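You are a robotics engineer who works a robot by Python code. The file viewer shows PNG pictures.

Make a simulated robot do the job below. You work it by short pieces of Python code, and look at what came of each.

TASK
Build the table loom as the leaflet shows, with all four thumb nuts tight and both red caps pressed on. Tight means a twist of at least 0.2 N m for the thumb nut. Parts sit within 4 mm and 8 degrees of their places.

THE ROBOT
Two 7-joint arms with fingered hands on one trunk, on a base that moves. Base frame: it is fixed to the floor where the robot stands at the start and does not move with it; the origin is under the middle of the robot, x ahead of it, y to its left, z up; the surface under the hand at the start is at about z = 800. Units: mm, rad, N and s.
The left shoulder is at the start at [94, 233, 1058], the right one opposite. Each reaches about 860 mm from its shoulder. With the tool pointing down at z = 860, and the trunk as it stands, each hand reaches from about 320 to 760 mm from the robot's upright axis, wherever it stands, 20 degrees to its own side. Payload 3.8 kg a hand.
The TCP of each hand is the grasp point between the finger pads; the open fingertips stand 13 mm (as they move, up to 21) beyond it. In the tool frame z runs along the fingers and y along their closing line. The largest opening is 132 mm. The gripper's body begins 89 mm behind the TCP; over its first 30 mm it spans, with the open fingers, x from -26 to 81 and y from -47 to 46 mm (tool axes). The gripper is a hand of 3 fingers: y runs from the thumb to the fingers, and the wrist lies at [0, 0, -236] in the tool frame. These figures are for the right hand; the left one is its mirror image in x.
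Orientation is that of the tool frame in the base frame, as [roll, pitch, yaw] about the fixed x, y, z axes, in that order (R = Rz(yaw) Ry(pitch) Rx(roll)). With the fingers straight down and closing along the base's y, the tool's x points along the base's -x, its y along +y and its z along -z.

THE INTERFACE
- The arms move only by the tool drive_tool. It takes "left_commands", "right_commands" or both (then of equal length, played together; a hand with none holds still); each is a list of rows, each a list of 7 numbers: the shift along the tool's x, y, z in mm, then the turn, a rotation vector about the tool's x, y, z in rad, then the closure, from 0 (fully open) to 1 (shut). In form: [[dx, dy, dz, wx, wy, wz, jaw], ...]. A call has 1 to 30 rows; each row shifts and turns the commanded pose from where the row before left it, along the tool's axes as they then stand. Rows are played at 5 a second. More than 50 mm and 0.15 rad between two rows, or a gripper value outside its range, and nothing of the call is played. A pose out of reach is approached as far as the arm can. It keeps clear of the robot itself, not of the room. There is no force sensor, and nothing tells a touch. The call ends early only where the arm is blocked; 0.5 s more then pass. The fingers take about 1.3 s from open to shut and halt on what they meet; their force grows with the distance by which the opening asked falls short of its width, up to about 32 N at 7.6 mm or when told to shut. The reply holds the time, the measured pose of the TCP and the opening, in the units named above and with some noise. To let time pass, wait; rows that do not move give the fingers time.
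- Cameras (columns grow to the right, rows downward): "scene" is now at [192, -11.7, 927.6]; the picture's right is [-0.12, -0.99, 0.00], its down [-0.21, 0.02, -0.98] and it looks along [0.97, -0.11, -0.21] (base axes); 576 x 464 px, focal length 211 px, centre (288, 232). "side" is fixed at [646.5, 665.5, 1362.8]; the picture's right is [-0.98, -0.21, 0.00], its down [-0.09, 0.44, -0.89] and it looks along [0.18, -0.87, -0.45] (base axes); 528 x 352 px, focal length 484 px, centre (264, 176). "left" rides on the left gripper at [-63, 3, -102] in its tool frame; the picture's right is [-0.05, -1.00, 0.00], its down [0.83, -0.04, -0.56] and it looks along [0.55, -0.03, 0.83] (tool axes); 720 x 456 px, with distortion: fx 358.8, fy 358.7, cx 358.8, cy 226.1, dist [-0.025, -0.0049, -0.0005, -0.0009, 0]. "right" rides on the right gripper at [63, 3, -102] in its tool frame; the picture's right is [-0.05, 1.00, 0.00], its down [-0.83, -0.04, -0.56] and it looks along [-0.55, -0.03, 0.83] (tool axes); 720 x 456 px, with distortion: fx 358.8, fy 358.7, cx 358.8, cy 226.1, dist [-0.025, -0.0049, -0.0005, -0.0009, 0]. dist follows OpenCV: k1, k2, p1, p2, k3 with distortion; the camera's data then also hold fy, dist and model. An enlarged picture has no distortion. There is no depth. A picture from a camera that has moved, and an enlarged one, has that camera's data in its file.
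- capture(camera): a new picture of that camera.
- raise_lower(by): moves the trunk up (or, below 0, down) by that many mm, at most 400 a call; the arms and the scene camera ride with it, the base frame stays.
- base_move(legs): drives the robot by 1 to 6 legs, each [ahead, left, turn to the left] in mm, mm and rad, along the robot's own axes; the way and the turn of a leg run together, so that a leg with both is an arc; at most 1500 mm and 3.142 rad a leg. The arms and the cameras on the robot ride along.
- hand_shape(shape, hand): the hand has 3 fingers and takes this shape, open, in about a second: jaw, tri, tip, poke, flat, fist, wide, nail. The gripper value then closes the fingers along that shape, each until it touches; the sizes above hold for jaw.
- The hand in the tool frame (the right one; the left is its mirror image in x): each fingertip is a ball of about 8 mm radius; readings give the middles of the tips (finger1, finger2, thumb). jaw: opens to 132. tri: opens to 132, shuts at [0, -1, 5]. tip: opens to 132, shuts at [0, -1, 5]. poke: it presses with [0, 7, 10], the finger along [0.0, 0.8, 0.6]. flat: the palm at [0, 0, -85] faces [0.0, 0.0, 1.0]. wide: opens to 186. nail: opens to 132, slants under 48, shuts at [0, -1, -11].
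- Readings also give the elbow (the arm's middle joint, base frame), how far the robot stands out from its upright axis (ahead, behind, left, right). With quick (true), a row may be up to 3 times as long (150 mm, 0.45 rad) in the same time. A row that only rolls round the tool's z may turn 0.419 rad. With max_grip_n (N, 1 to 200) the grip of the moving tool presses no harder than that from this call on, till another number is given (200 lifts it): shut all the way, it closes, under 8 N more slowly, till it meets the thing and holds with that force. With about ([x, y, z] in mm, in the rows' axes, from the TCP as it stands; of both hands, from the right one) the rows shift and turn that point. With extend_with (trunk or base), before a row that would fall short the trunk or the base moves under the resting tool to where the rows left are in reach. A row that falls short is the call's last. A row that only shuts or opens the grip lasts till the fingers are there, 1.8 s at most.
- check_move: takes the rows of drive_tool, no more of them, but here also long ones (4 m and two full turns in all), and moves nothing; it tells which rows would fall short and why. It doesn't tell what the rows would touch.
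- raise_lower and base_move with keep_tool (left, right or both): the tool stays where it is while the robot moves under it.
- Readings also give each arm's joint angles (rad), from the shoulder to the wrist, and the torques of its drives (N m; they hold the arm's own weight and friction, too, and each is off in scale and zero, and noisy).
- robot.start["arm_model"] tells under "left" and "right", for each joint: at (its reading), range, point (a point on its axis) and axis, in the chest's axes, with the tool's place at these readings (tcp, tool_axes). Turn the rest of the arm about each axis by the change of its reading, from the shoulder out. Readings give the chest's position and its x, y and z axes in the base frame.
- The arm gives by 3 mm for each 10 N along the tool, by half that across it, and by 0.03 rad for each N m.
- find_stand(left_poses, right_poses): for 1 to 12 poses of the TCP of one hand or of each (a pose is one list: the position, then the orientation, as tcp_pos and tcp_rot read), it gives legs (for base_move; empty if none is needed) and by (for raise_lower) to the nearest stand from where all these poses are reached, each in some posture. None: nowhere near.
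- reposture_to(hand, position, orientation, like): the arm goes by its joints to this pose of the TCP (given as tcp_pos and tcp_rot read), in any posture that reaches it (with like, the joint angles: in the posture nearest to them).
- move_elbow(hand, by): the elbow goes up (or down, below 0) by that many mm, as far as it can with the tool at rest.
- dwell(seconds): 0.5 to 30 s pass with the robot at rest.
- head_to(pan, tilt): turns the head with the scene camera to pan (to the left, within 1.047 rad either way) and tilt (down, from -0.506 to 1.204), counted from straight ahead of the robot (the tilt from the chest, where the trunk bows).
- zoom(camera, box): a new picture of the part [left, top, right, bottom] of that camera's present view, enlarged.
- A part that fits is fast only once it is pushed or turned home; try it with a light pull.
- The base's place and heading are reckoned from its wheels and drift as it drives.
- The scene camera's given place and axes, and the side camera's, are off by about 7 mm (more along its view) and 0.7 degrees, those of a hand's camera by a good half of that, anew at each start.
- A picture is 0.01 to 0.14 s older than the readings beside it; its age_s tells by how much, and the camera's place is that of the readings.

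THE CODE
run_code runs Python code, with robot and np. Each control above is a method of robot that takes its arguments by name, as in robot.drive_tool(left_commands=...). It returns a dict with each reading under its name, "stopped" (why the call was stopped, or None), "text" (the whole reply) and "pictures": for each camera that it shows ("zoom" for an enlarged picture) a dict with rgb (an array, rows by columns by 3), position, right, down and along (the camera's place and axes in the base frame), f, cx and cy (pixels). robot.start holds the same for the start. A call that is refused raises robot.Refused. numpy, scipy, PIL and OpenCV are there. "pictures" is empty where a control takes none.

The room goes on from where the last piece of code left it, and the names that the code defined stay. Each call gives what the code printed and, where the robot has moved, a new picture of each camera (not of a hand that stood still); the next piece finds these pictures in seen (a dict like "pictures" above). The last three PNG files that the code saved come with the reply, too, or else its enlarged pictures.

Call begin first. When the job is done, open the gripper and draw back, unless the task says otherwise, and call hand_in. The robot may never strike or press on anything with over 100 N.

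Request:
begin()

```text
The code runs in /workdir/runs/start0.
clock: 0.0
left_tcp_pos: [411.9, 152.5, 1059.9]
left_tcp_rot: [3.141, 0.0, -3.141]
left_gripper_width: 131.8
left_shape: jaw
left_fingertips: [[-11.3, 73.3, 5.5], [11.8, 73.5, 4.9], [0.5, -74.8, 3.7]]
left_joint angles: [2.19, 1.161, -0.869, 1.916, -1.084, 2.011, -0.148]
left_joint torques: [12.65, 2.17, 4.33, -2.45, -0.07, -0.02, -0.02]
left_elbow: [347.6, 407.2, 1158.0]
right_tcp_pos: [392.0, -199.0, 1130.0]
right_tcp_rot: [-3.141, 0.001, 3.139]
right_gripper_width: 131.7
right_shape: jaw
right_fingertips: [[12.1, 73.7, 4.9], [-11.8, 73.9, 4.8], [-0.1, -75.1, 3.4]]
right_joint angles: [2.564, 1.344, -1.187, 1.819, 2.243, -2.011, -0.333]
right_joint torques: [10.03, -0.58, 4.2, -2.3, -0.03, -0.07, 0.09]
right_elbow: [283.1, -434.9, 1228.3]
trunk travel left (down, up): [-350.0, 132.0]
robot x, y, heading: [1.3, -1.3, 0.003]
stands out: [500.0, 280.0, 481.0, 507.0]
chest position: [46.3, -0.4, 1048.7]
chest axes: [[0.874, 0.0, -0.4859], [0.0, 1.0, 0.0], [0.4859, 0.0, 0.874]]
head pan, tilt: [-0.115, 0.215]
at 0 s; pictures: scene, right, left, side
```

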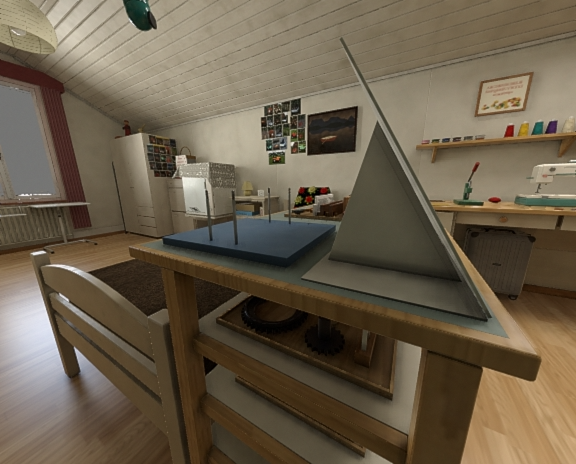

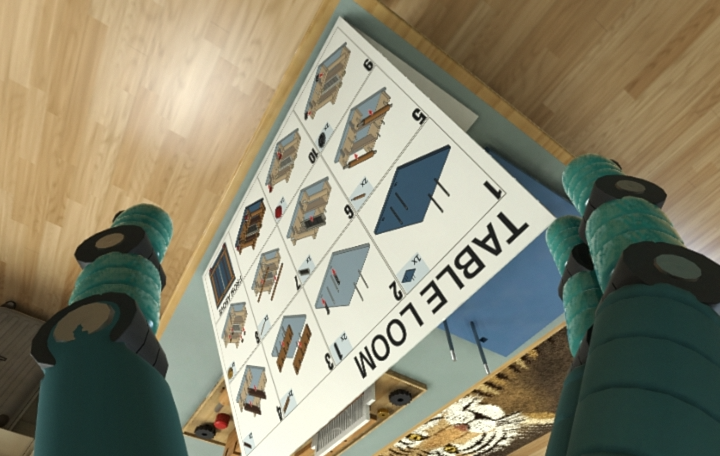

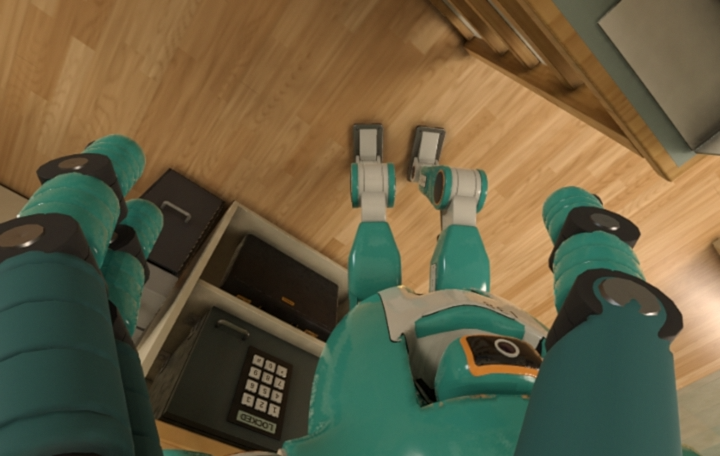

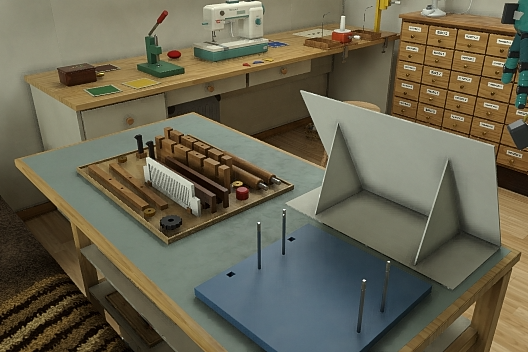

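```python
import json
s=robot.start
print(s.keys())
print(s['text'] if 'text' in s else '')
print(s['arm_model'])
for k,p in s['pictures'].items():
    print(k,{a:(np.round(b,3).tolist() if a!='rgb' and not isinstance(b,str) else '') for a,b in p.items()})
r=robot.zoom(camera='right',box=[190,0,570,456])
r=robot.zoom(camera='side',box=[60,110,310,260])
r=robot.zoom(camera='side',box=[180,190,440,352])
```

```text
dict_keys(['stopped', 'text', 'clock', 'left_tcp_pos', 'left_tcp_rot', 'left_gripper_width', 'left_shape', 'left_fingertips', 'left_joint angles', 'left_joint torques', 'left_elbow', 'right_tcp_pos', 'right_tcp_rot', 'right_gripper_width', 'right_shape', 'right_fingertips', 'right_joint angles', 'right_joint torques', 'right_elbow', 'trunk travel left (down, up)', 'robot x, y, heading', 'stands out', 'chest position', 'chest axes', 'head pan, tilt', 'pictures', 'arm_model'])
clock: 0.0
left_tcp_pos: [411.9, 152.5, 1059.9]
left_tcp_rot: [3.141, 0.0, -3.141]
left_gripper_width: 131.8
left_shape: jaw
left_fingertips: [[-11.3, 73.3, 5.5], [11.8, 73.5, 4.9], [0.5, -74.8, 3.7]]
left_joint angles: [2.19, 1.161, -0.869, 1.916, -1.084, 2.011, -0.148]
left_joint torques: [12.65, 2.17, 4.33, -2.45, -0.07, -0.02, -0.02]
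left_elbow: [347.6, 407.2, 1158.0]
right_tcp_pos: [392.0, -199.0, 1130.0]
right_tcp_rot: [-3.141, 0.001, 3.139]
right_gripper_width: 131.7
right_shape: jaw
right_fingertips: [[12.1, 73.7, 4.9], [-11.8, 73.9, 4.8], [-0.1, -75.1, 3.4]]
right_joint angles: [2.564, 1.344, -1.187, 1.819, 2.243, -2.011, -0.333]
right_joint torques: [10.03, -0.58, 4.2, -2.3, -0.03, -0.07, 0.09]
right_elbow: [283.1, -434.9, 1228.3]
trunk travel left (down, up): [-350.0, 132.0]
robot x, y, heading: [1.3, -1.3, 0.003]
stands out: [500.0, 280.0, 481.0, 507.0]
chest position: [46.3, -0.4, 1048.7]
chest axes: [[0.874, 0.0, -0.4859], [0.0, 1.0, 0.0], [0.4859, 0.0, 0.874]]
head pan, tilt: [-0.115, 0.215]
{'left': {'at': [2.19109, 1.16029, -0.86952, 1.91585, -1.08367, 2.00992, -0.14835], 'range': [[-1.15192, 2.96706], [-0.40143, 2.56563], [-2.56563, 2.56563], [0.03491, 2.51327], [-2.86234, 2.86234], [-2.00713, 2.00713], [-3.00197, 3.00197]], 'point': [[20.0, 173.9, 0.0], [36.6, 233.4, 30.8], [87.9, 292.6, 87.5], [210.5, 409.1, 239.8], [217.8, 333.7, 304.6], [199.8, 152.6, 393.2], [226.5, 152.6, 345.1]], 'axis': [[0.0, -0.9553, -0.2955], [-0.5813, -0.2405, 0.7773], [-0.5307, -0.6122, -0.5862], [0.8421, -0.3024, -0.4466], [0.089, 0.8946, -0.4378], [0.8642, 0.1491, 0.4805], [-0.486, 0.0008, 0.874]], 'slides': [False, False, False, False, False, False, False], 'tcp': [314.6, 152.4, 186.6], 'tool_axes': [[-0.874, -0.0014, -0.486], [-0.0008, 1.0, -0.0014], [0.486, -0.0008, -0.874]]}, 'right': {'at': [2.56476, 1.3446, -1.18752, 1.81828, 2.24292, -2.00992, -0.33353], 'range': [[-1.15192, 2.96706], [-0.40143, 2.56563], [-2.56563, 2.56563], [0.03491, 2.51327], [-2.86234, 2.86234], [-2.00713, 2.00713], [-3.00197, 3.00197]], 'point': [[20.0, -173.9, 0.0], [31.1, -231.8, 35.8], [57.6, -299.7, 99.4], [123.1, -437.2,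 268.6], [136.9, -370.9, 341.7], [147.7, -198.0, 446.3], [174.4, -198.0, 398.3]], 'axis': [[0.0, -0.9553, 0.2955], [0.8382, -0.1612, -0.5211], [0.2739, -0.7017, 0.6577], [-0.9537, -0.1101, 0.2798], [0.053, 0.8544, 0.5169], [0.8254, -0.3289, 0.4588], [0.4861, 0.0009, -0.8739]], 'slides': [False, False, False, False, False, False, False], 'tcp': [262.5, -197.8, 239.8], 'tool_axes': [[-0.8739, 0.0015, -0.4861], [0.0009, 1.0, 0.0015], [0.4861, 0.0009, -0.8739]]}}
scene {'position': [192.0, -11.7, 927.6], 'right': [-0.116, -0.993, 0.0], 'down': [-0.211, 0.025, -0.977], 'along': [0.971, -0.113, -0.213], 'f': 210.6, 'cx': 288.0, 'cy': 232.0, 'age_s': 0.038, 'rgb': ''}
right {'position': [329.9, -195.1, 1232.9], 'right': [0.052, 0.999, 0.001], 'down': [0.831, -0.044, 0.554], 'along': [0.554, -0.028, -0.832], 'f': 358.8, 'cx': 358.8, 'cy': 226.1, 'fy': 358.7, 'dist': [-0.025, -0.005, -0.0, -0.001, 0.0], 'model': '', 'age_s': 0.035, 'rgb': ''}
left {'position': [474.5, 155.7, 1161.2], 'right': [0.055, -0.998, 0.001], 'down': [-0.83, -0.045, 0.556], 'along': [-0.555, -0.031, -0.831], 'f': 358.8, 'cx': 358.8, 'cy': 226.1, 'fy': 358.7, 'dist': [-0.025, -0.005, -0.0, -0.001, 0.0], 'model': '', 'age_s': 0.044, 'rgb': ''}
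side {'position': [646.5, 665.5, 1362.8], 'right': [-0.979, -0.205, 0.0], 'down': [-0.092, 0.441, -0.893], 'along': [0.183, -0.874, -0.45], 'f': 483.6, 'cx': 264.0, 'cy': 176.0, 'age_s': 0.058, 'rgb': ''}
at 0 s; pictures: 002_zoom.png, 003_zoom.png, 004_zoom.png
```

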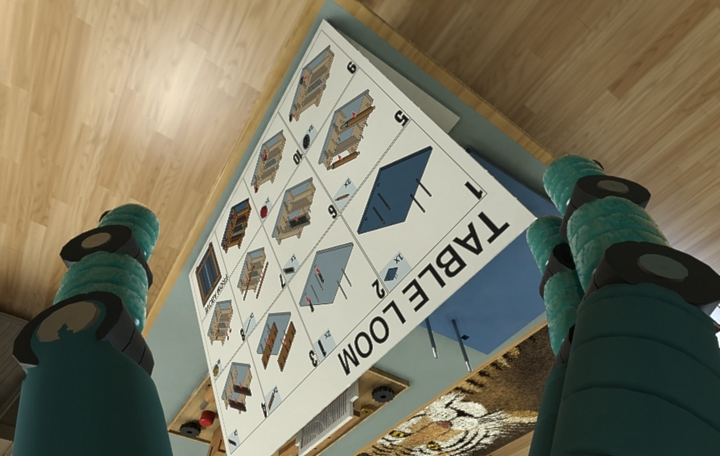

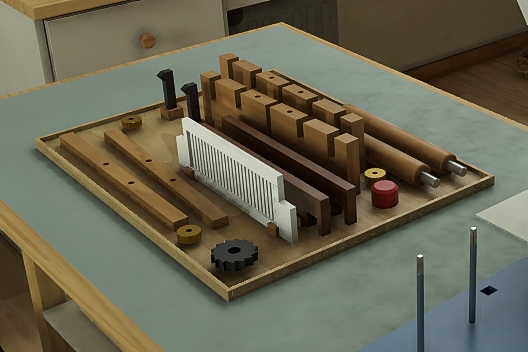

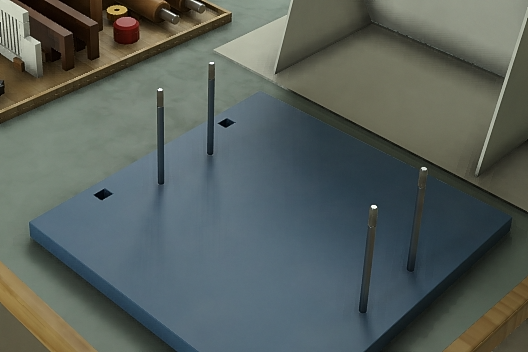

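```python
import cv2, numpy as np
from PIL import Image
from scipy.spatial.transform import Rotation as Rot
np.set_printoptions(precision=3,suppress=True,linewidth=160)
def ray(p,u,v):
    f=p['f']; fy=p.get('fy',f)
    x=(u-p['cx'])/f; y=(v-p['cy'])/fy
    if p.get('dist') is not None and len(p.get('dist'))>0:
        K=np.array([[f,0,p['cx']],[0,fy,p['cy']],[0,0,1.]])
        x,y=cv2.undistortPoints(np.array([[[u,v]]],float),K,np.array(p['dist'],float))[0,0]
    d=np.array(p['right'])*x+np.array(p['down'])*y+np.array(p['along'])
    return np.array(p['position'],float),d/np.linalg.norm(d)
def onz(p,u,v,z):
    o,d=ray(p,u,v); return o+d*(z-o[2])/d[2]
def proj(p,P):
    P=np.atleast_2d(np.array(P,float))-np.array(p['position'])
    X=P@np.array(p['right']);Y=P@np.array(p['down']);Z=P@np.array(p['along'])
    x=X/Z;y=Y/Z
    if p.get('dist') is not None and len(p.get('dist'))>0:
        k1,k2,p1,p2,k3=p['dist'];r2=x*x+y*y
        rad=1+k1*r2+k2*r2*r2+k3*r2**3
        x,y=x*rad+2*p1*x*y+p2*(r2+2*x*x),y*rad+p1*(r2+2*y*y)+2*p2*x*y
    return np.stack([x*p['f']+p['cx'],y*p.get('fy',p['f'])+p['cy']],-1)
def tri(obs):
    A=np.zeros((3,3));b=np.zeros(3);L=[]
    for p,u,v in obs:
        o,d=ray(p,u,v);M=np.eye(3)-np.outer(d,d);A+=M;b+=M@o;L.append((M,o))
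    X=np.linalg.solve(A,b)
    return X,[round(float(np.linalg.norm(M@(X-o))),1) for M,o in L]
def save(a,n): Image.fromarray(np.asarray(a).astype(np.uint8)).save(n)
P0=robot.start['pictures']
pr=P0['right']
# leaflet corners
tiles=[]
for box in [[200,150,390,270],[260,10,450,130],[240,90,430,210],[370,100,560,220],[200,250,390,370],[200,336,390,456],[370,200,560,320]]:
    z=robot.zoom(camera='right',box=box)['pictures']['zoom']; tiles.append(z)
print({k:v for k,v in tiles[0].items() if k!='rgb'},tiles[0]['rgb'].shape)
X,e=tri([(pr,556,217),(P0['side'],498,145)]);print(X,e)
X,e=tri([(pr,341,17),(P0['side'],499,246)]);print(X,e)
X,e=tri([(pr,246,458),(P0['side'],301,91)]);print(X,e)
X,e=tri([(P0['scene'],341,39),(P0['side'],498,145),(pr,556,217)]);print(X,e)
for n,(u,v) in dict(t1=(15,159),t2=(226,112),t3=(521,253),tray1=(76,170),tray2=(168,244),tray3=(294,187),b1=(195,290),b2=(309,224),b3=(432,285)).items():
    print(n,onz(P0['side'],u,v,800))
```

```text
{'position': array([ 329.9, -195.1, 1232.9]), 'right': array([0.052, 0.999, 0.001]), 'down': array([ 0.831, -0.044,  0.554]), 'along': array([ 0.554, -0.028, -0.832]), 'f': 1354.1, 'cx': 602.0, 'cy': 289.0, 'age_s': 0.035} (456, 720, 3)
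[ 435.36   -91.465 1067.58 ] [3.9, 3.9]
[ 352.08  -214.126  802.762] [1.1, 1.1]
[ 775.46  -350.52  1047.519] [7.1, 7.1]
[ 433.751  -92.748 1069.691] [2.9, 4.7, 4.1]
t1 [1574.132 -387.237  800.   ]
t2 [1108.137 -886.671  800.   ]
t3 [ 312.58 -201.51  800.  ]
tray1 [1370.36  -358.892  800.   ]
tray2 [1002.826  -88.087  800.   ]
tray3 [ 790.587 -382.713  800.   ]
b1 [903.002  34.723 800.   ]
b2 [ 733.238 -221.27   800.   ]
b3 [493.16  -65.058 800.   ]
at 0 s; pictures: 009_zoom.png, 010_zoom.png, 011_zoom.png
```

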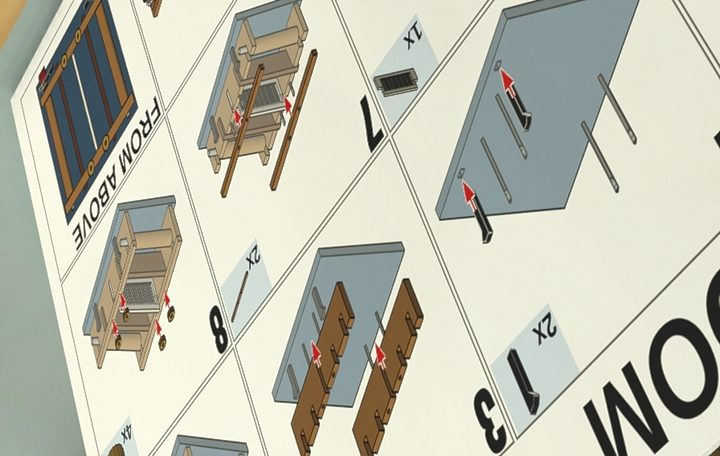

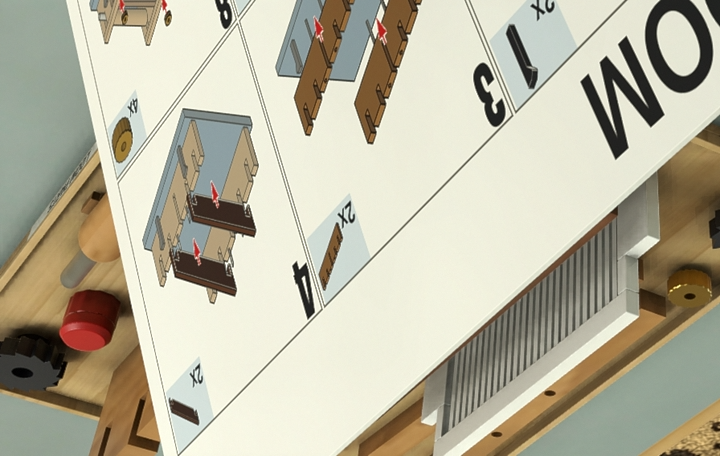

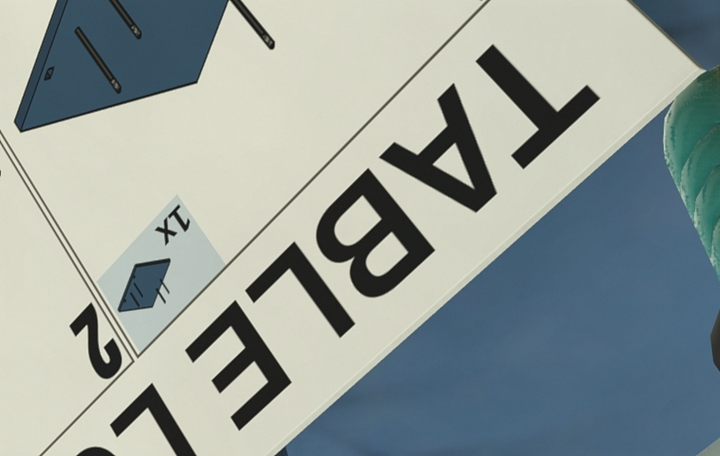

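```python
def nrm(p,u,v):
    o,d=ray(p,u,v); A=np.array([p['right'],p['down'],p['along']]); c=A@d; return c[:2]/c[2]
cs=np.array([nrm(pr,*c) for c in [(556,217),(246,458),(203,273),(341,17)]],np.float32)
W,H=2400,1700
Hm=cv2.getPerspectiveTransform(np.array([[0,0],[W,0],[W,H],[0,H]],np.float32),cs)
tiles=[]
for y0 in range(5,456,68):
    for x0 in range(195,560,108):
        box=[x0,min(y0,380),x0+120,min(y0,380)+76]
        c=np.array([nrm(pr,u,v) for u,v in [(box[0],box[1]),(box[2],box[1]),(box[2],box[3]),(box[0],box[3]),((box[0]+box[2])/2,(box[1]+box[3])/2)]],np.float32)
        q=cv2.perspectiveTransform(c[None],np.linalg.inv(Hm))[0]
        if np.any((q[:,0]>0)&(q[:,0]<W)&(q[:,1]>0)&(q[:,1]<H)):
            tiles.append(robot.zoom(camera='right',box=box)['pictures']['zoom'])
out=np.zeros((H,W,3),np.uint8)
for z in tiles:
    K=np.array([[z['f'],0,z['cx']],[0,z['f'],z['cy']],[0,0,1]])
    M=K@Hm
    w=cv2.warpPerspective(z['rgb'],M,(W,H),flags=cv2.INTER_CUBIC|cv2.WARP_INVERSE_MAP)
    m=cv2.warpPerspective(np.ones(z['rgb'].shape[:2],np.uint8)*255,M,(W,H),flags=cv2.INTER_LINEAR|cv2.WARP_INVERSE_MAP)
    m=cv2.erode(m,np.ones((7,7),np.uint8))
    out[m==255]=w[m==255]
save(cv2.resize(out,(1600,1133),interpolation=cv2.INTER_AREA),'leaf.png');leaf=out
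print(len(tiles))
```

```text
20
at 0 s; pictures: leaf.png
```

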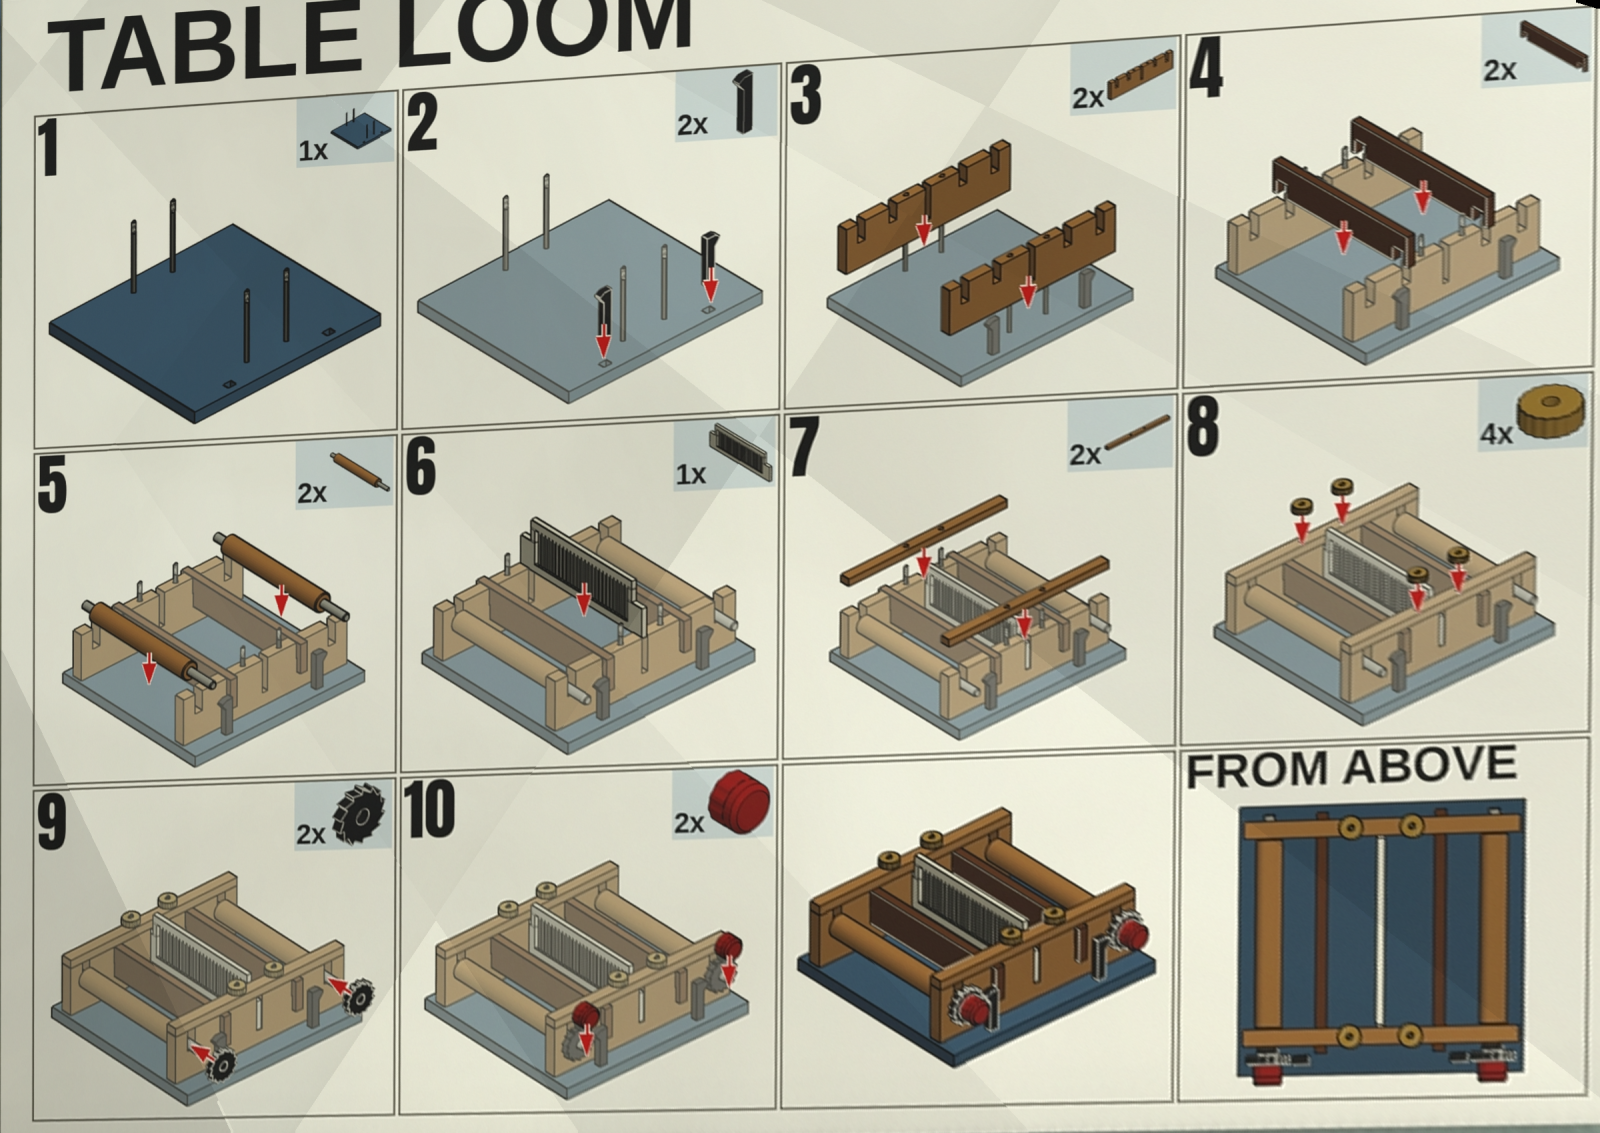

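```python
save(cv2.resize(leaf[1130:1690,1170:2400],None,fx=1.4,fy=1.4,interpolation=cv2.INTER_CUBIC),'l1.png')
save(cv2.resize(leaf[1130:1690,40:1180],None,fx=1.4,fy=1.4,interpolation=cv2.INTER_CUBIC),'l2.png')
save(cv2.resize(leaf[40:640,600:1800],None,fx=1.4,fy=1.4,interpolation=cv2.INTER_CUBIC),'l3.png')
```

```text
at 0 s; pictures: l1.png, l2.png, l3.png
```

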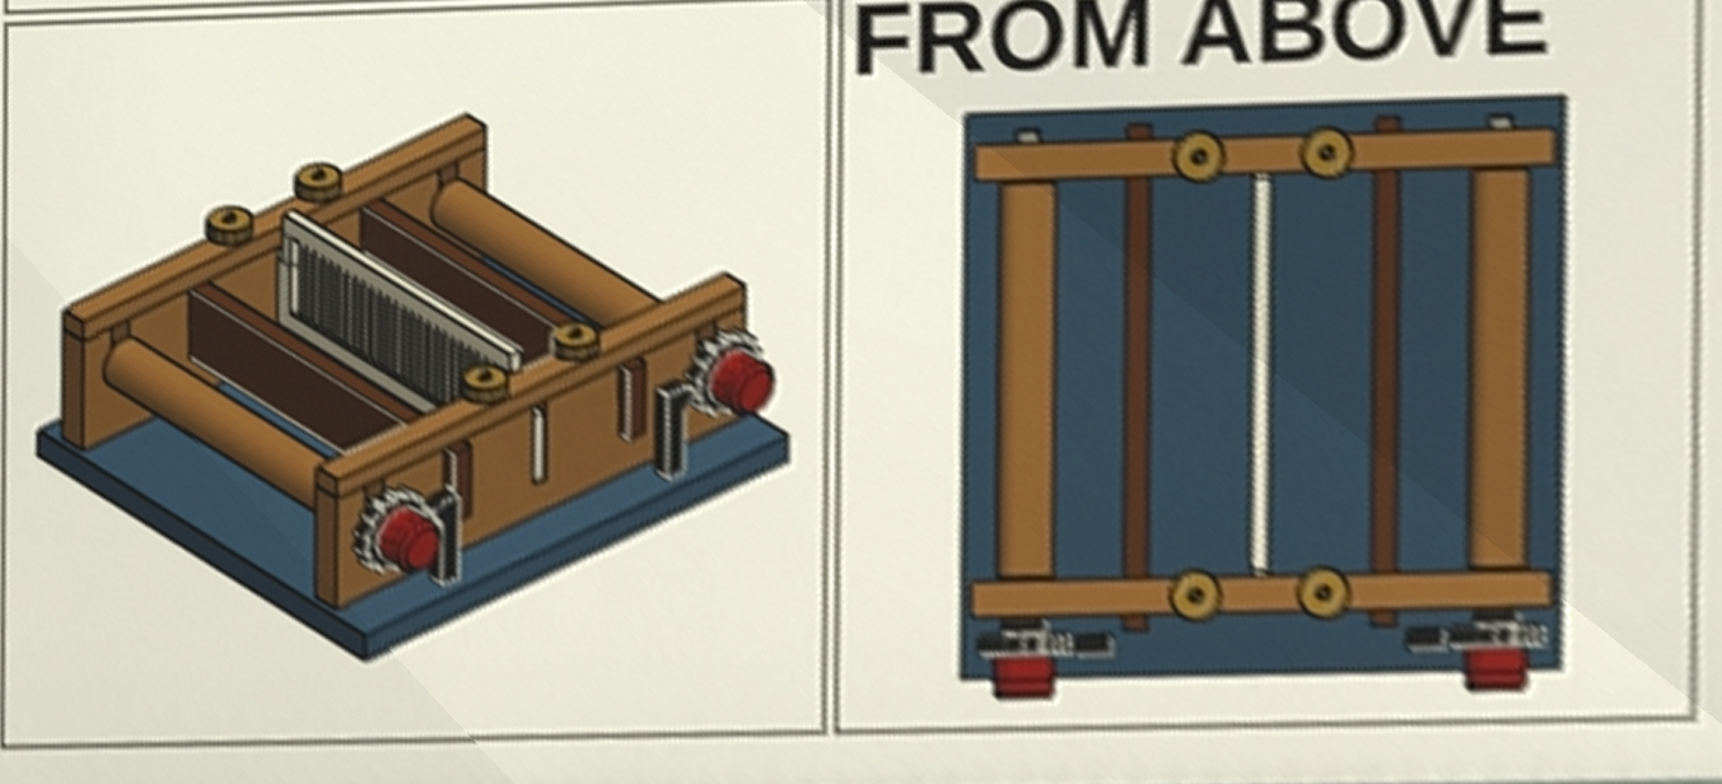

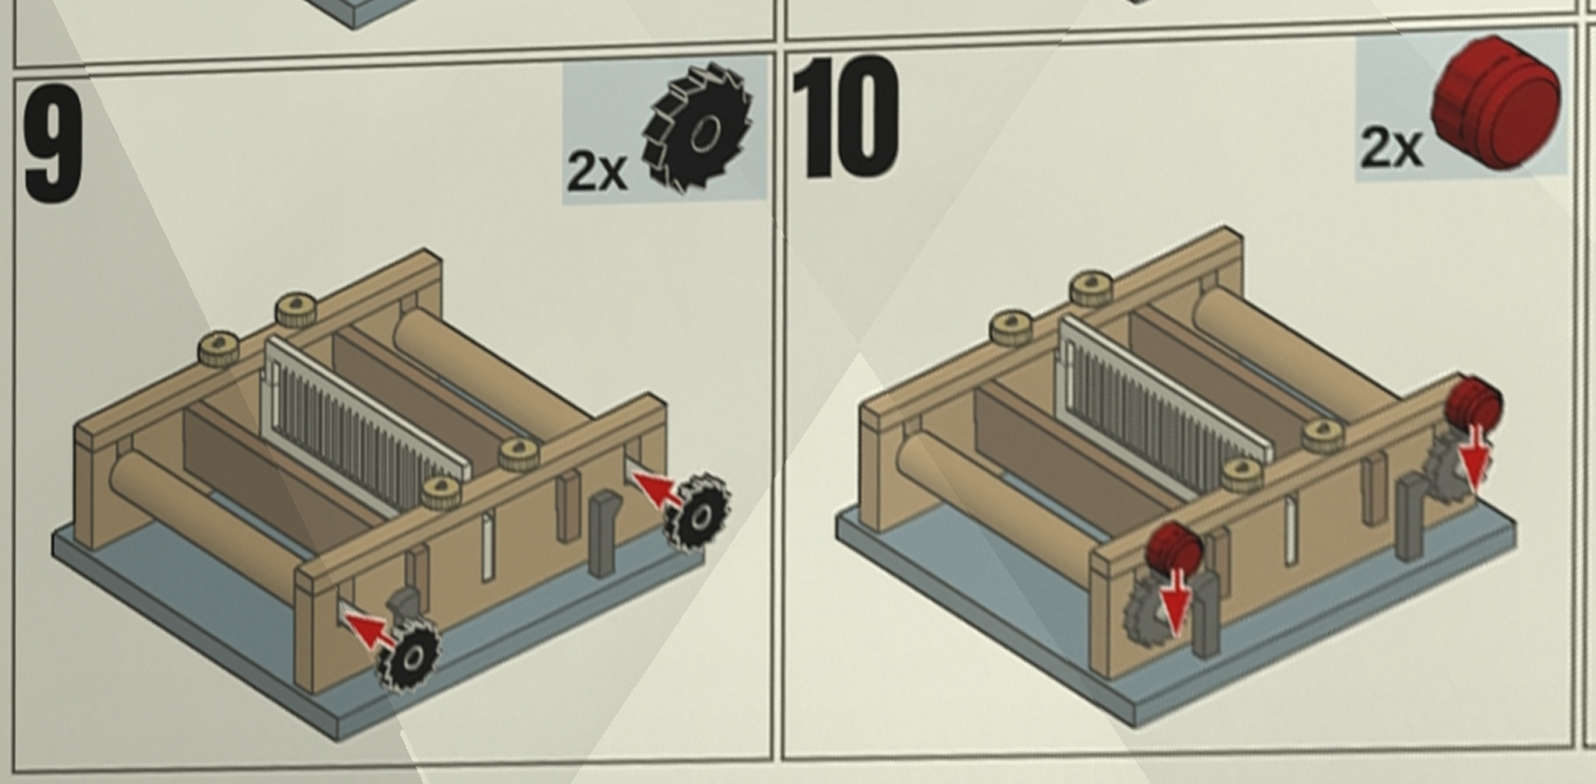

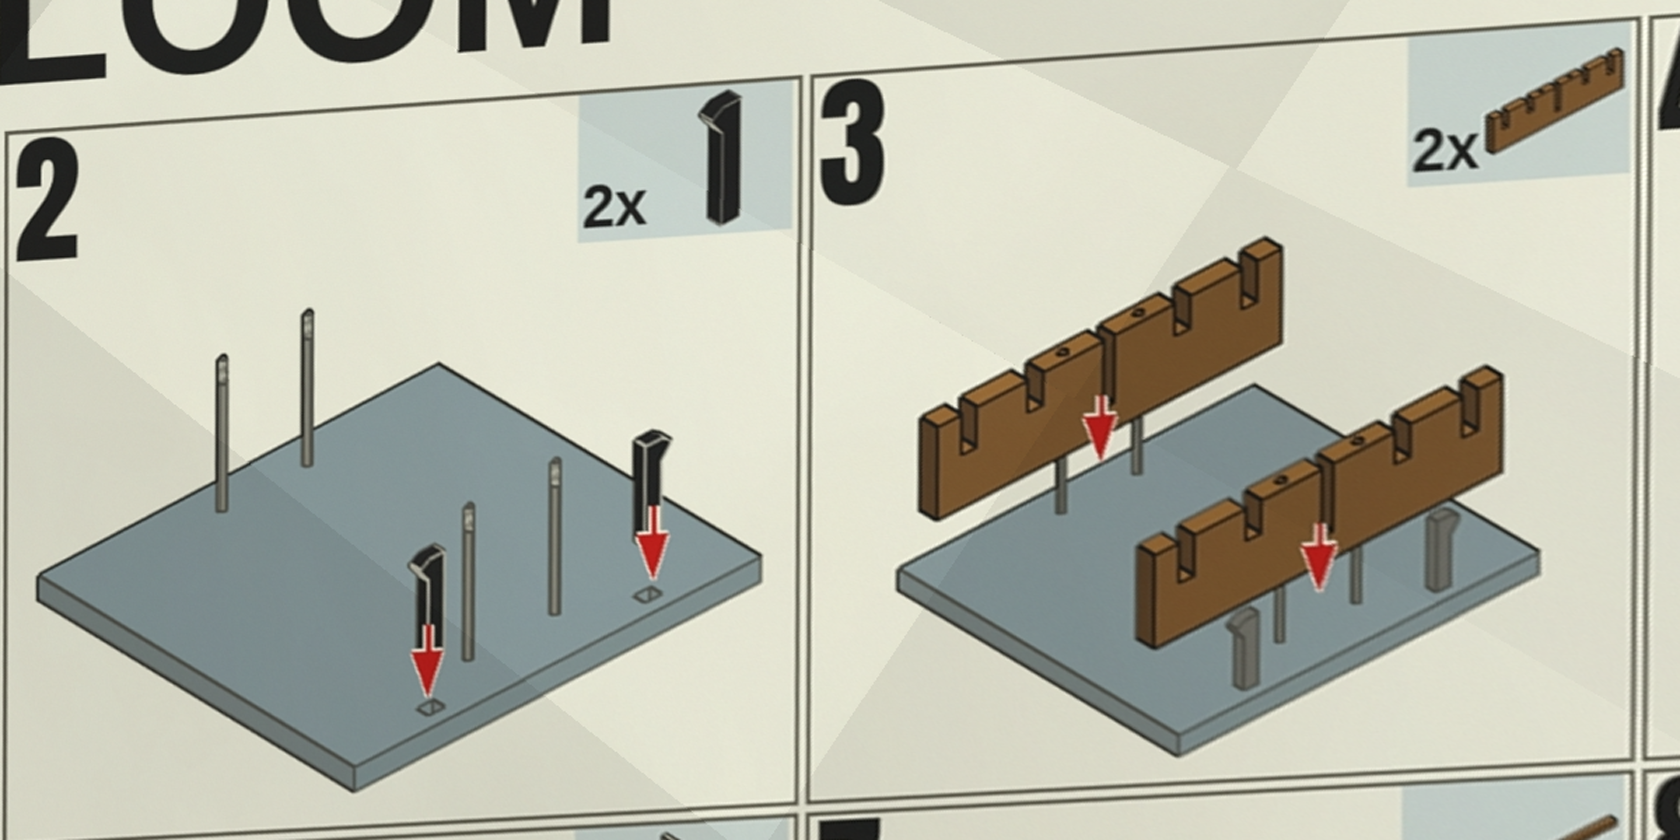

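```python
ims=[];SC=[]
for pan,tilt in [(1.0,0.3),(0.0,0.3),(-1.0,0.3)]:
    r=robot.head_to(pan=pan,tilt=tilt)
    p=r['pictures']['scene'];SC.append(p);ims.append(p['rgb'])
    print(p['position'],p['along'],r['head pan, tilt'])
save(cv2.resize(np.hstack(ims),None,fx=1.1,fy=1.1),'pan.png')
print(r['text'])
```

```text
Traceback (most recent call last):
  File "code5", line 5, in <module>
    p=r['pictures']['scene'];SC.append(p);ims.append(p['rgb'])
      ~~~~~~~~~~~~~^^^^^^^^^
KeyError: 'scene'
at 1 s; pictures: scene, side
```

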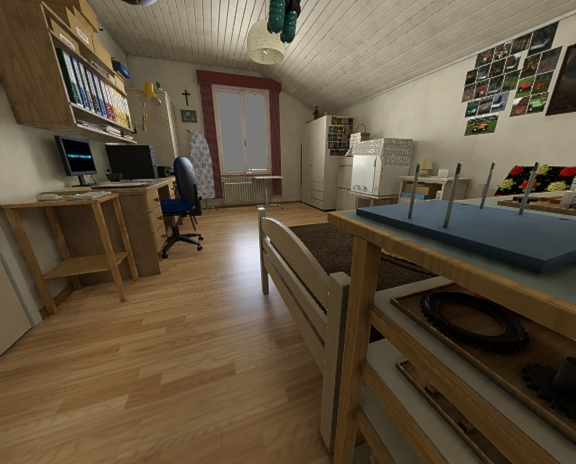

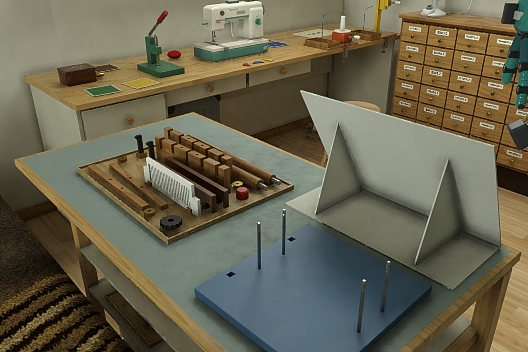

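```python
def cap(c): return robot.capture(camera=c)['pictures'][c]
SC=[cap('scene')]
for pan,tilt in [(-1.04,0.5),(-0.5,0.3)]:
    r=robot.head_to(pan=pan,tilt=tilt)
    p=cap('scene');SC.append(p)
    print(p['position'],p['along'],r['head pan, tilt'])
save(cv2.resize(np.hstack([p['rgb'] for p in SC[1:]]),None,fx=1.5,fy=1.5),'pan.png')
print(r['text'])
```

```text
[166.4 -63.4 899. ] [ 0.671 -0.567 -0.479] [-0.702, 0.499]
[180.2 -48.4 919. ] [ 0.839 -0.457 -0.295] [-0.499, 0.298]
clock: 4.5
left_tcp_pos: [411.9, 152.5, 1059.9]
left_tcp_rot: [-3.141, 0.0, -3.141]
left_gripper_width: 131.8
left_shape: jaw
left_fingertips: [[-11.3, 73.3, 5.5], [11.8, 73.5, 4.9], [0.5, -74.8, 3.7]]
left_joint angles: [2.19, 1.161, -0.869, 1.916, -1.084, 2.011, -0.148]
left_joint torques: [12.62, 2.45, 4.77, -2.39, -0.17, 0.02, -0.01]
left_elbow: [347.6, 407.2, 1158.0]
right_tcp_pos: [392.0, -199.0, 1130.0]
right_tcp_rot: [-3.141, 0.001, 3.139]
right_gripper_width: 131.7
right_shape: jaw
right_fingertips: [[12.1, 73.7, 4.9], [-11.8, 73.9, 4.8], [-0.1, -75.1, 3.4]]
right_joint angles: [2.564, 1.344, -1.187, 1.819, 2.243, -2.011, -0.333]
right_joint torques: [10.11, -0.58, 4.33, -2.17, -0.01, -0.03, 0.07]
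right_elbow: [283.1, -434.9, 1228.3]
trunk travel left (down, up): [-350.0, 132.0]
robot x, y, heading: [1.3, -1.3, 0.003]
stands out: [500.0, 280.0, 481.0, 507.0]
chest position: [46.3, -0.4, 1048.7]
chest axes: [[0.874, 0.0, -0.4859], [0.0, 1.0, 0.0], [0.4859, 0.0, 0.874]]
head pan, tilt: [-0.499, 0.298]
at 4 s; pictures: scene, side, pan.png
```

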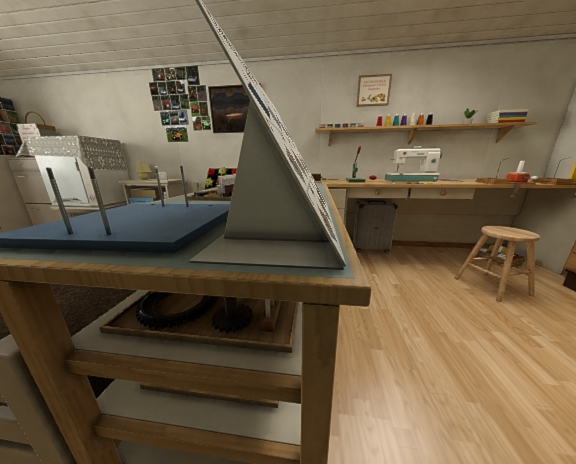

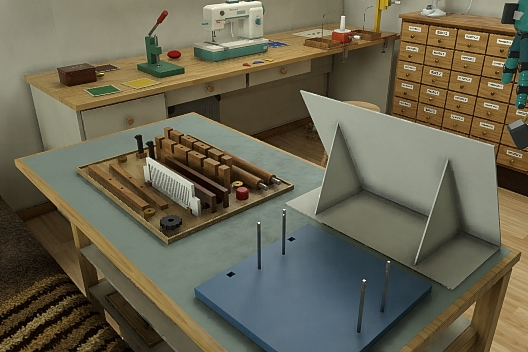

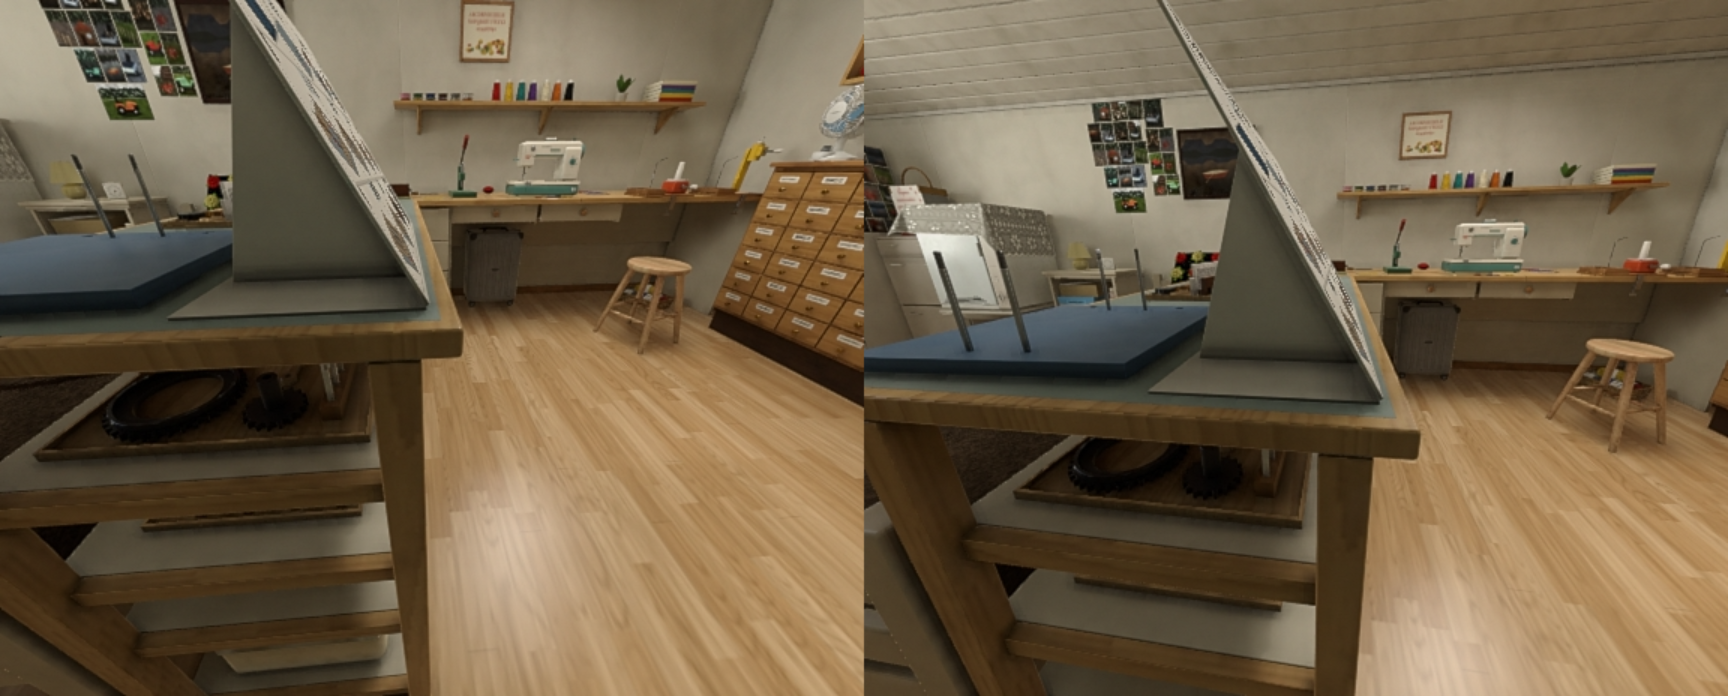

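```python
import time, os
print(os.cpu_count())
print([a for a in dir(robot) if not a.startswith('_')])
r=robot.find_stand(left_poses=[[700,0,860,3.1416,0,3.1416]])
print(r['text'])
r=robot.check_move(left_commands=[[-300,0,0,0,0,0,0]])
print(r)
for n,(p,u,v) in dict(stool1=(SC[1],428,235),stool2=(SC[1],396,221),draw1=(SC[1],473,218),draw2=(SC[1],575,270),bench=(SC[1],310,203),bed1=(SC[0],325,452),bed2=(SC[0],265,295),st=(SC[0],124,302),door=(SC[0],0,355),door2=(SC[0],45,320)).items():
    X=onz(p,u,v,0); d=X[:2]-[312,-201]
    print(n,X,'uv',d@[.758,-.652],d@[.652,.758])
```

```text
2
['Refused', 'start']
legs: [[150.0, 75.0, 0.0], [0.0, 0.0, -0.262]]
by: 0.0
{'stopped': None, 'text': 'left hand would fall short: row 1 (row 1: the arm is stretched; short by 43.0 mm and 0.0 rad; no clear posture reaches the last pose from here; it does with the base 100.0 mm ahead and 0.0 to the left; it does with the tool turned by [0.0, -0.524, 0.0] rad about the base axes; with extend_with the robot looks for a place from which the rows are in reach)\nleft fingertips at the last pose, as now bent (base frame): [[724.0, 227.0, 1054.0], [700.0, 227.0, 1054.0], [712.0, 78.0, 1055.0]]', 'left hand would fall short': 'row 1 (row 1: the arm is stretched; short by 43.0 mm and 0.0 rad; no clear posture reaches the last pose from here; it does with the base 100.0 mm ahead and 0.0 to the left; it does with the tool turned by [0.0, -0.524, 0.0] rad about the base axes; with extend_with the robot looks for a place from which the rows are in reach)', 'left fingertips at the last pose, as now bent (base frame)': [[724.0, 227.0, 1054.0], [700.0, 227.0, 1054.0], [712.0, 78.0, 1055.0]], 'pictures': {}}
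stool1 [  599.179 -2021.148     0.   ] uv 1404.4182079270522 -1192.4314176657776
stool2 [  911.611 -2086.68      0.   ] uv 1683.9686538282433 -1038.3988213389184
draw1 [  440.432 -2753.479     0.   ] uv 1761.5682967496184 -1851.041307838167
draw2 [ -221.162 -2252.708     0.   ] uv 933.5768029432886 -1902.8157117574458
bench [ 1808.262 -1793.648     0.   ] uv 2172.5725754215723 -231.6643425590421
bed1 [622.729 212.624   0.   ] uv -34.15064194730896 516.1223223313496
bed2 [1204.04   970.535    0.   ] uv -87.67459627870083 1469.6330189624878
st [ 573.132 1740.951    0.   ] uv -1068.2143935361823 1642.256771794655
door [  37.324 1744.334    0.   ] uv -1476.562127958866 1295.4740421030072
door2 [ 219.063 1933.102    0.   ] uv -1461.8804615518513 1557.05448731932
at 4 s; pictures: scene, side
```

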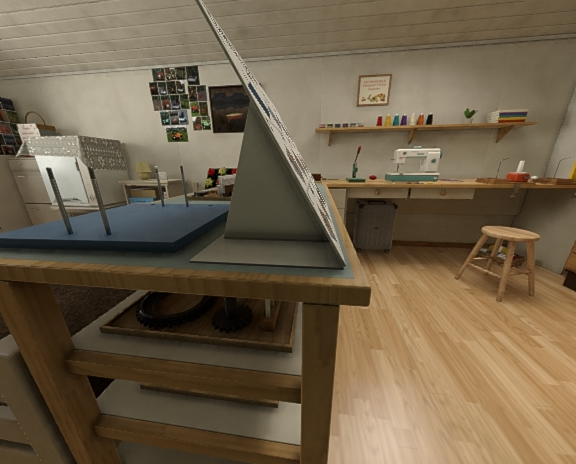

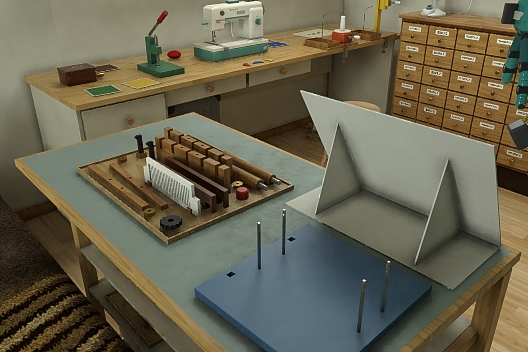

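```python
def uv(X):
    d=np.array(X[:2])-[312,-201]; return np.array([d@[.758,-.652],d@[.652,.758]])
pl=P0['left']
for n,(p,u,v,z) in dict(case=(pl,170,168,150),shelf=(pl,237,202,0),shelf2=(pl,345,272,0),shelf3=(pl,140,360,700),footL=(pl,367,124,30),footR=(pl,430,126,30),tc=(pl,668,180,800),leg=(pl,468,45,0),t4=(P0['scene'],130,247,800),t3=(P0['scene'],541,357,800),t4b=(SC[0],328,213,800)).items():
    X=onz(p,u,v,z); print(n,X,uv(X))
r=robot.raise_lower(by=130)
print(r['text'])
```

```text
case [-18.099 709.756 150.   ] [-844.028  475.128]
shelf [-218.178  572.362    0.   ] [-906.107  240.533]
shelf2 [-539.884  158.195    0.   ] [-879.924 -283.158]
shelf3 [-196.766  578.335  700.   ] [-893.771  259.02 ]
footL [111.479 108.746  30.   ] [-353.95   104.047]
footR [116.415 -93.393  30.   ] [-218.414  -45.956]
tc [ 315.357 -207.3    800.   ] [ 6.652 -2.587]
leg [ 353.82  -172.731    0.   ] [13.268 48.694]
t4 [662.917 274.847 800.   ] [-44.257 589.49 ]
t3 [ 305.697 -219.575  800.   ] [  7.333 -18.19 ]
t4b [690.993 281.004 800.   ] [-26.99  612.462]
clock: 6.7
left_tcp_pos: [415.1, 152.6, 1187.3]
left_tcp_rot: [-3.141, -0.006, -3.141]
left_gripper_width: 131.8
left_shape: jaw
left_fingertips: [[-11.3, 73.3, 5.5], [11.8, 73.5, 4.9], [0.5, -74.8, 3.7]]
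left_joint angles: [1.789, 0.988, -0.881, 1.702, -1.234, 2.016, -0.342]
left_joint torques: [14.67, 4.56, 5.15, -0.51, -0.01, 0.08, 0.04]
left_elbow: [298.7, 391.8, 1286.7]
right_tcp_pos: [395.8, -196.6, 1257.9]
right_tcp_rot: [-3.141, -0.004, 3.141]
right_gripper_width: 131.7
right_shape: jaw
right_fingertips: [[12.1, 73.7, 4.9], [-11.8, 73.9, 4.8], [-0.1, -75.1, 3.4]]
right_joint angles: [2.063, 1.168, -1.108, 1.623, 2.1, -2.014, -0.489]
right_joint torques: [12.22, 2.59, 5.07, -1.31, 0.06, -0.12, 0.12]
right_elbow: [245.9, -414.6, 1355.2]
trunk travel left (down, up): [-480.0, 2.0]
robot x, y, heading: [1.4, -1.3, 0.003]
stands out: [503.0, 280.0, 466.0, 487.0]
chest position: [-13.2, 1.4, 1179.6]
chest axes: [[0.9893, 0.0, -0.1459], [0.0, 1.0, 0.0], [0.1459, 0.0, 0.9893]]
head pan, tilt: [-0.499, 0.298]
at 7 s; pictures: scene, right, left, side
```

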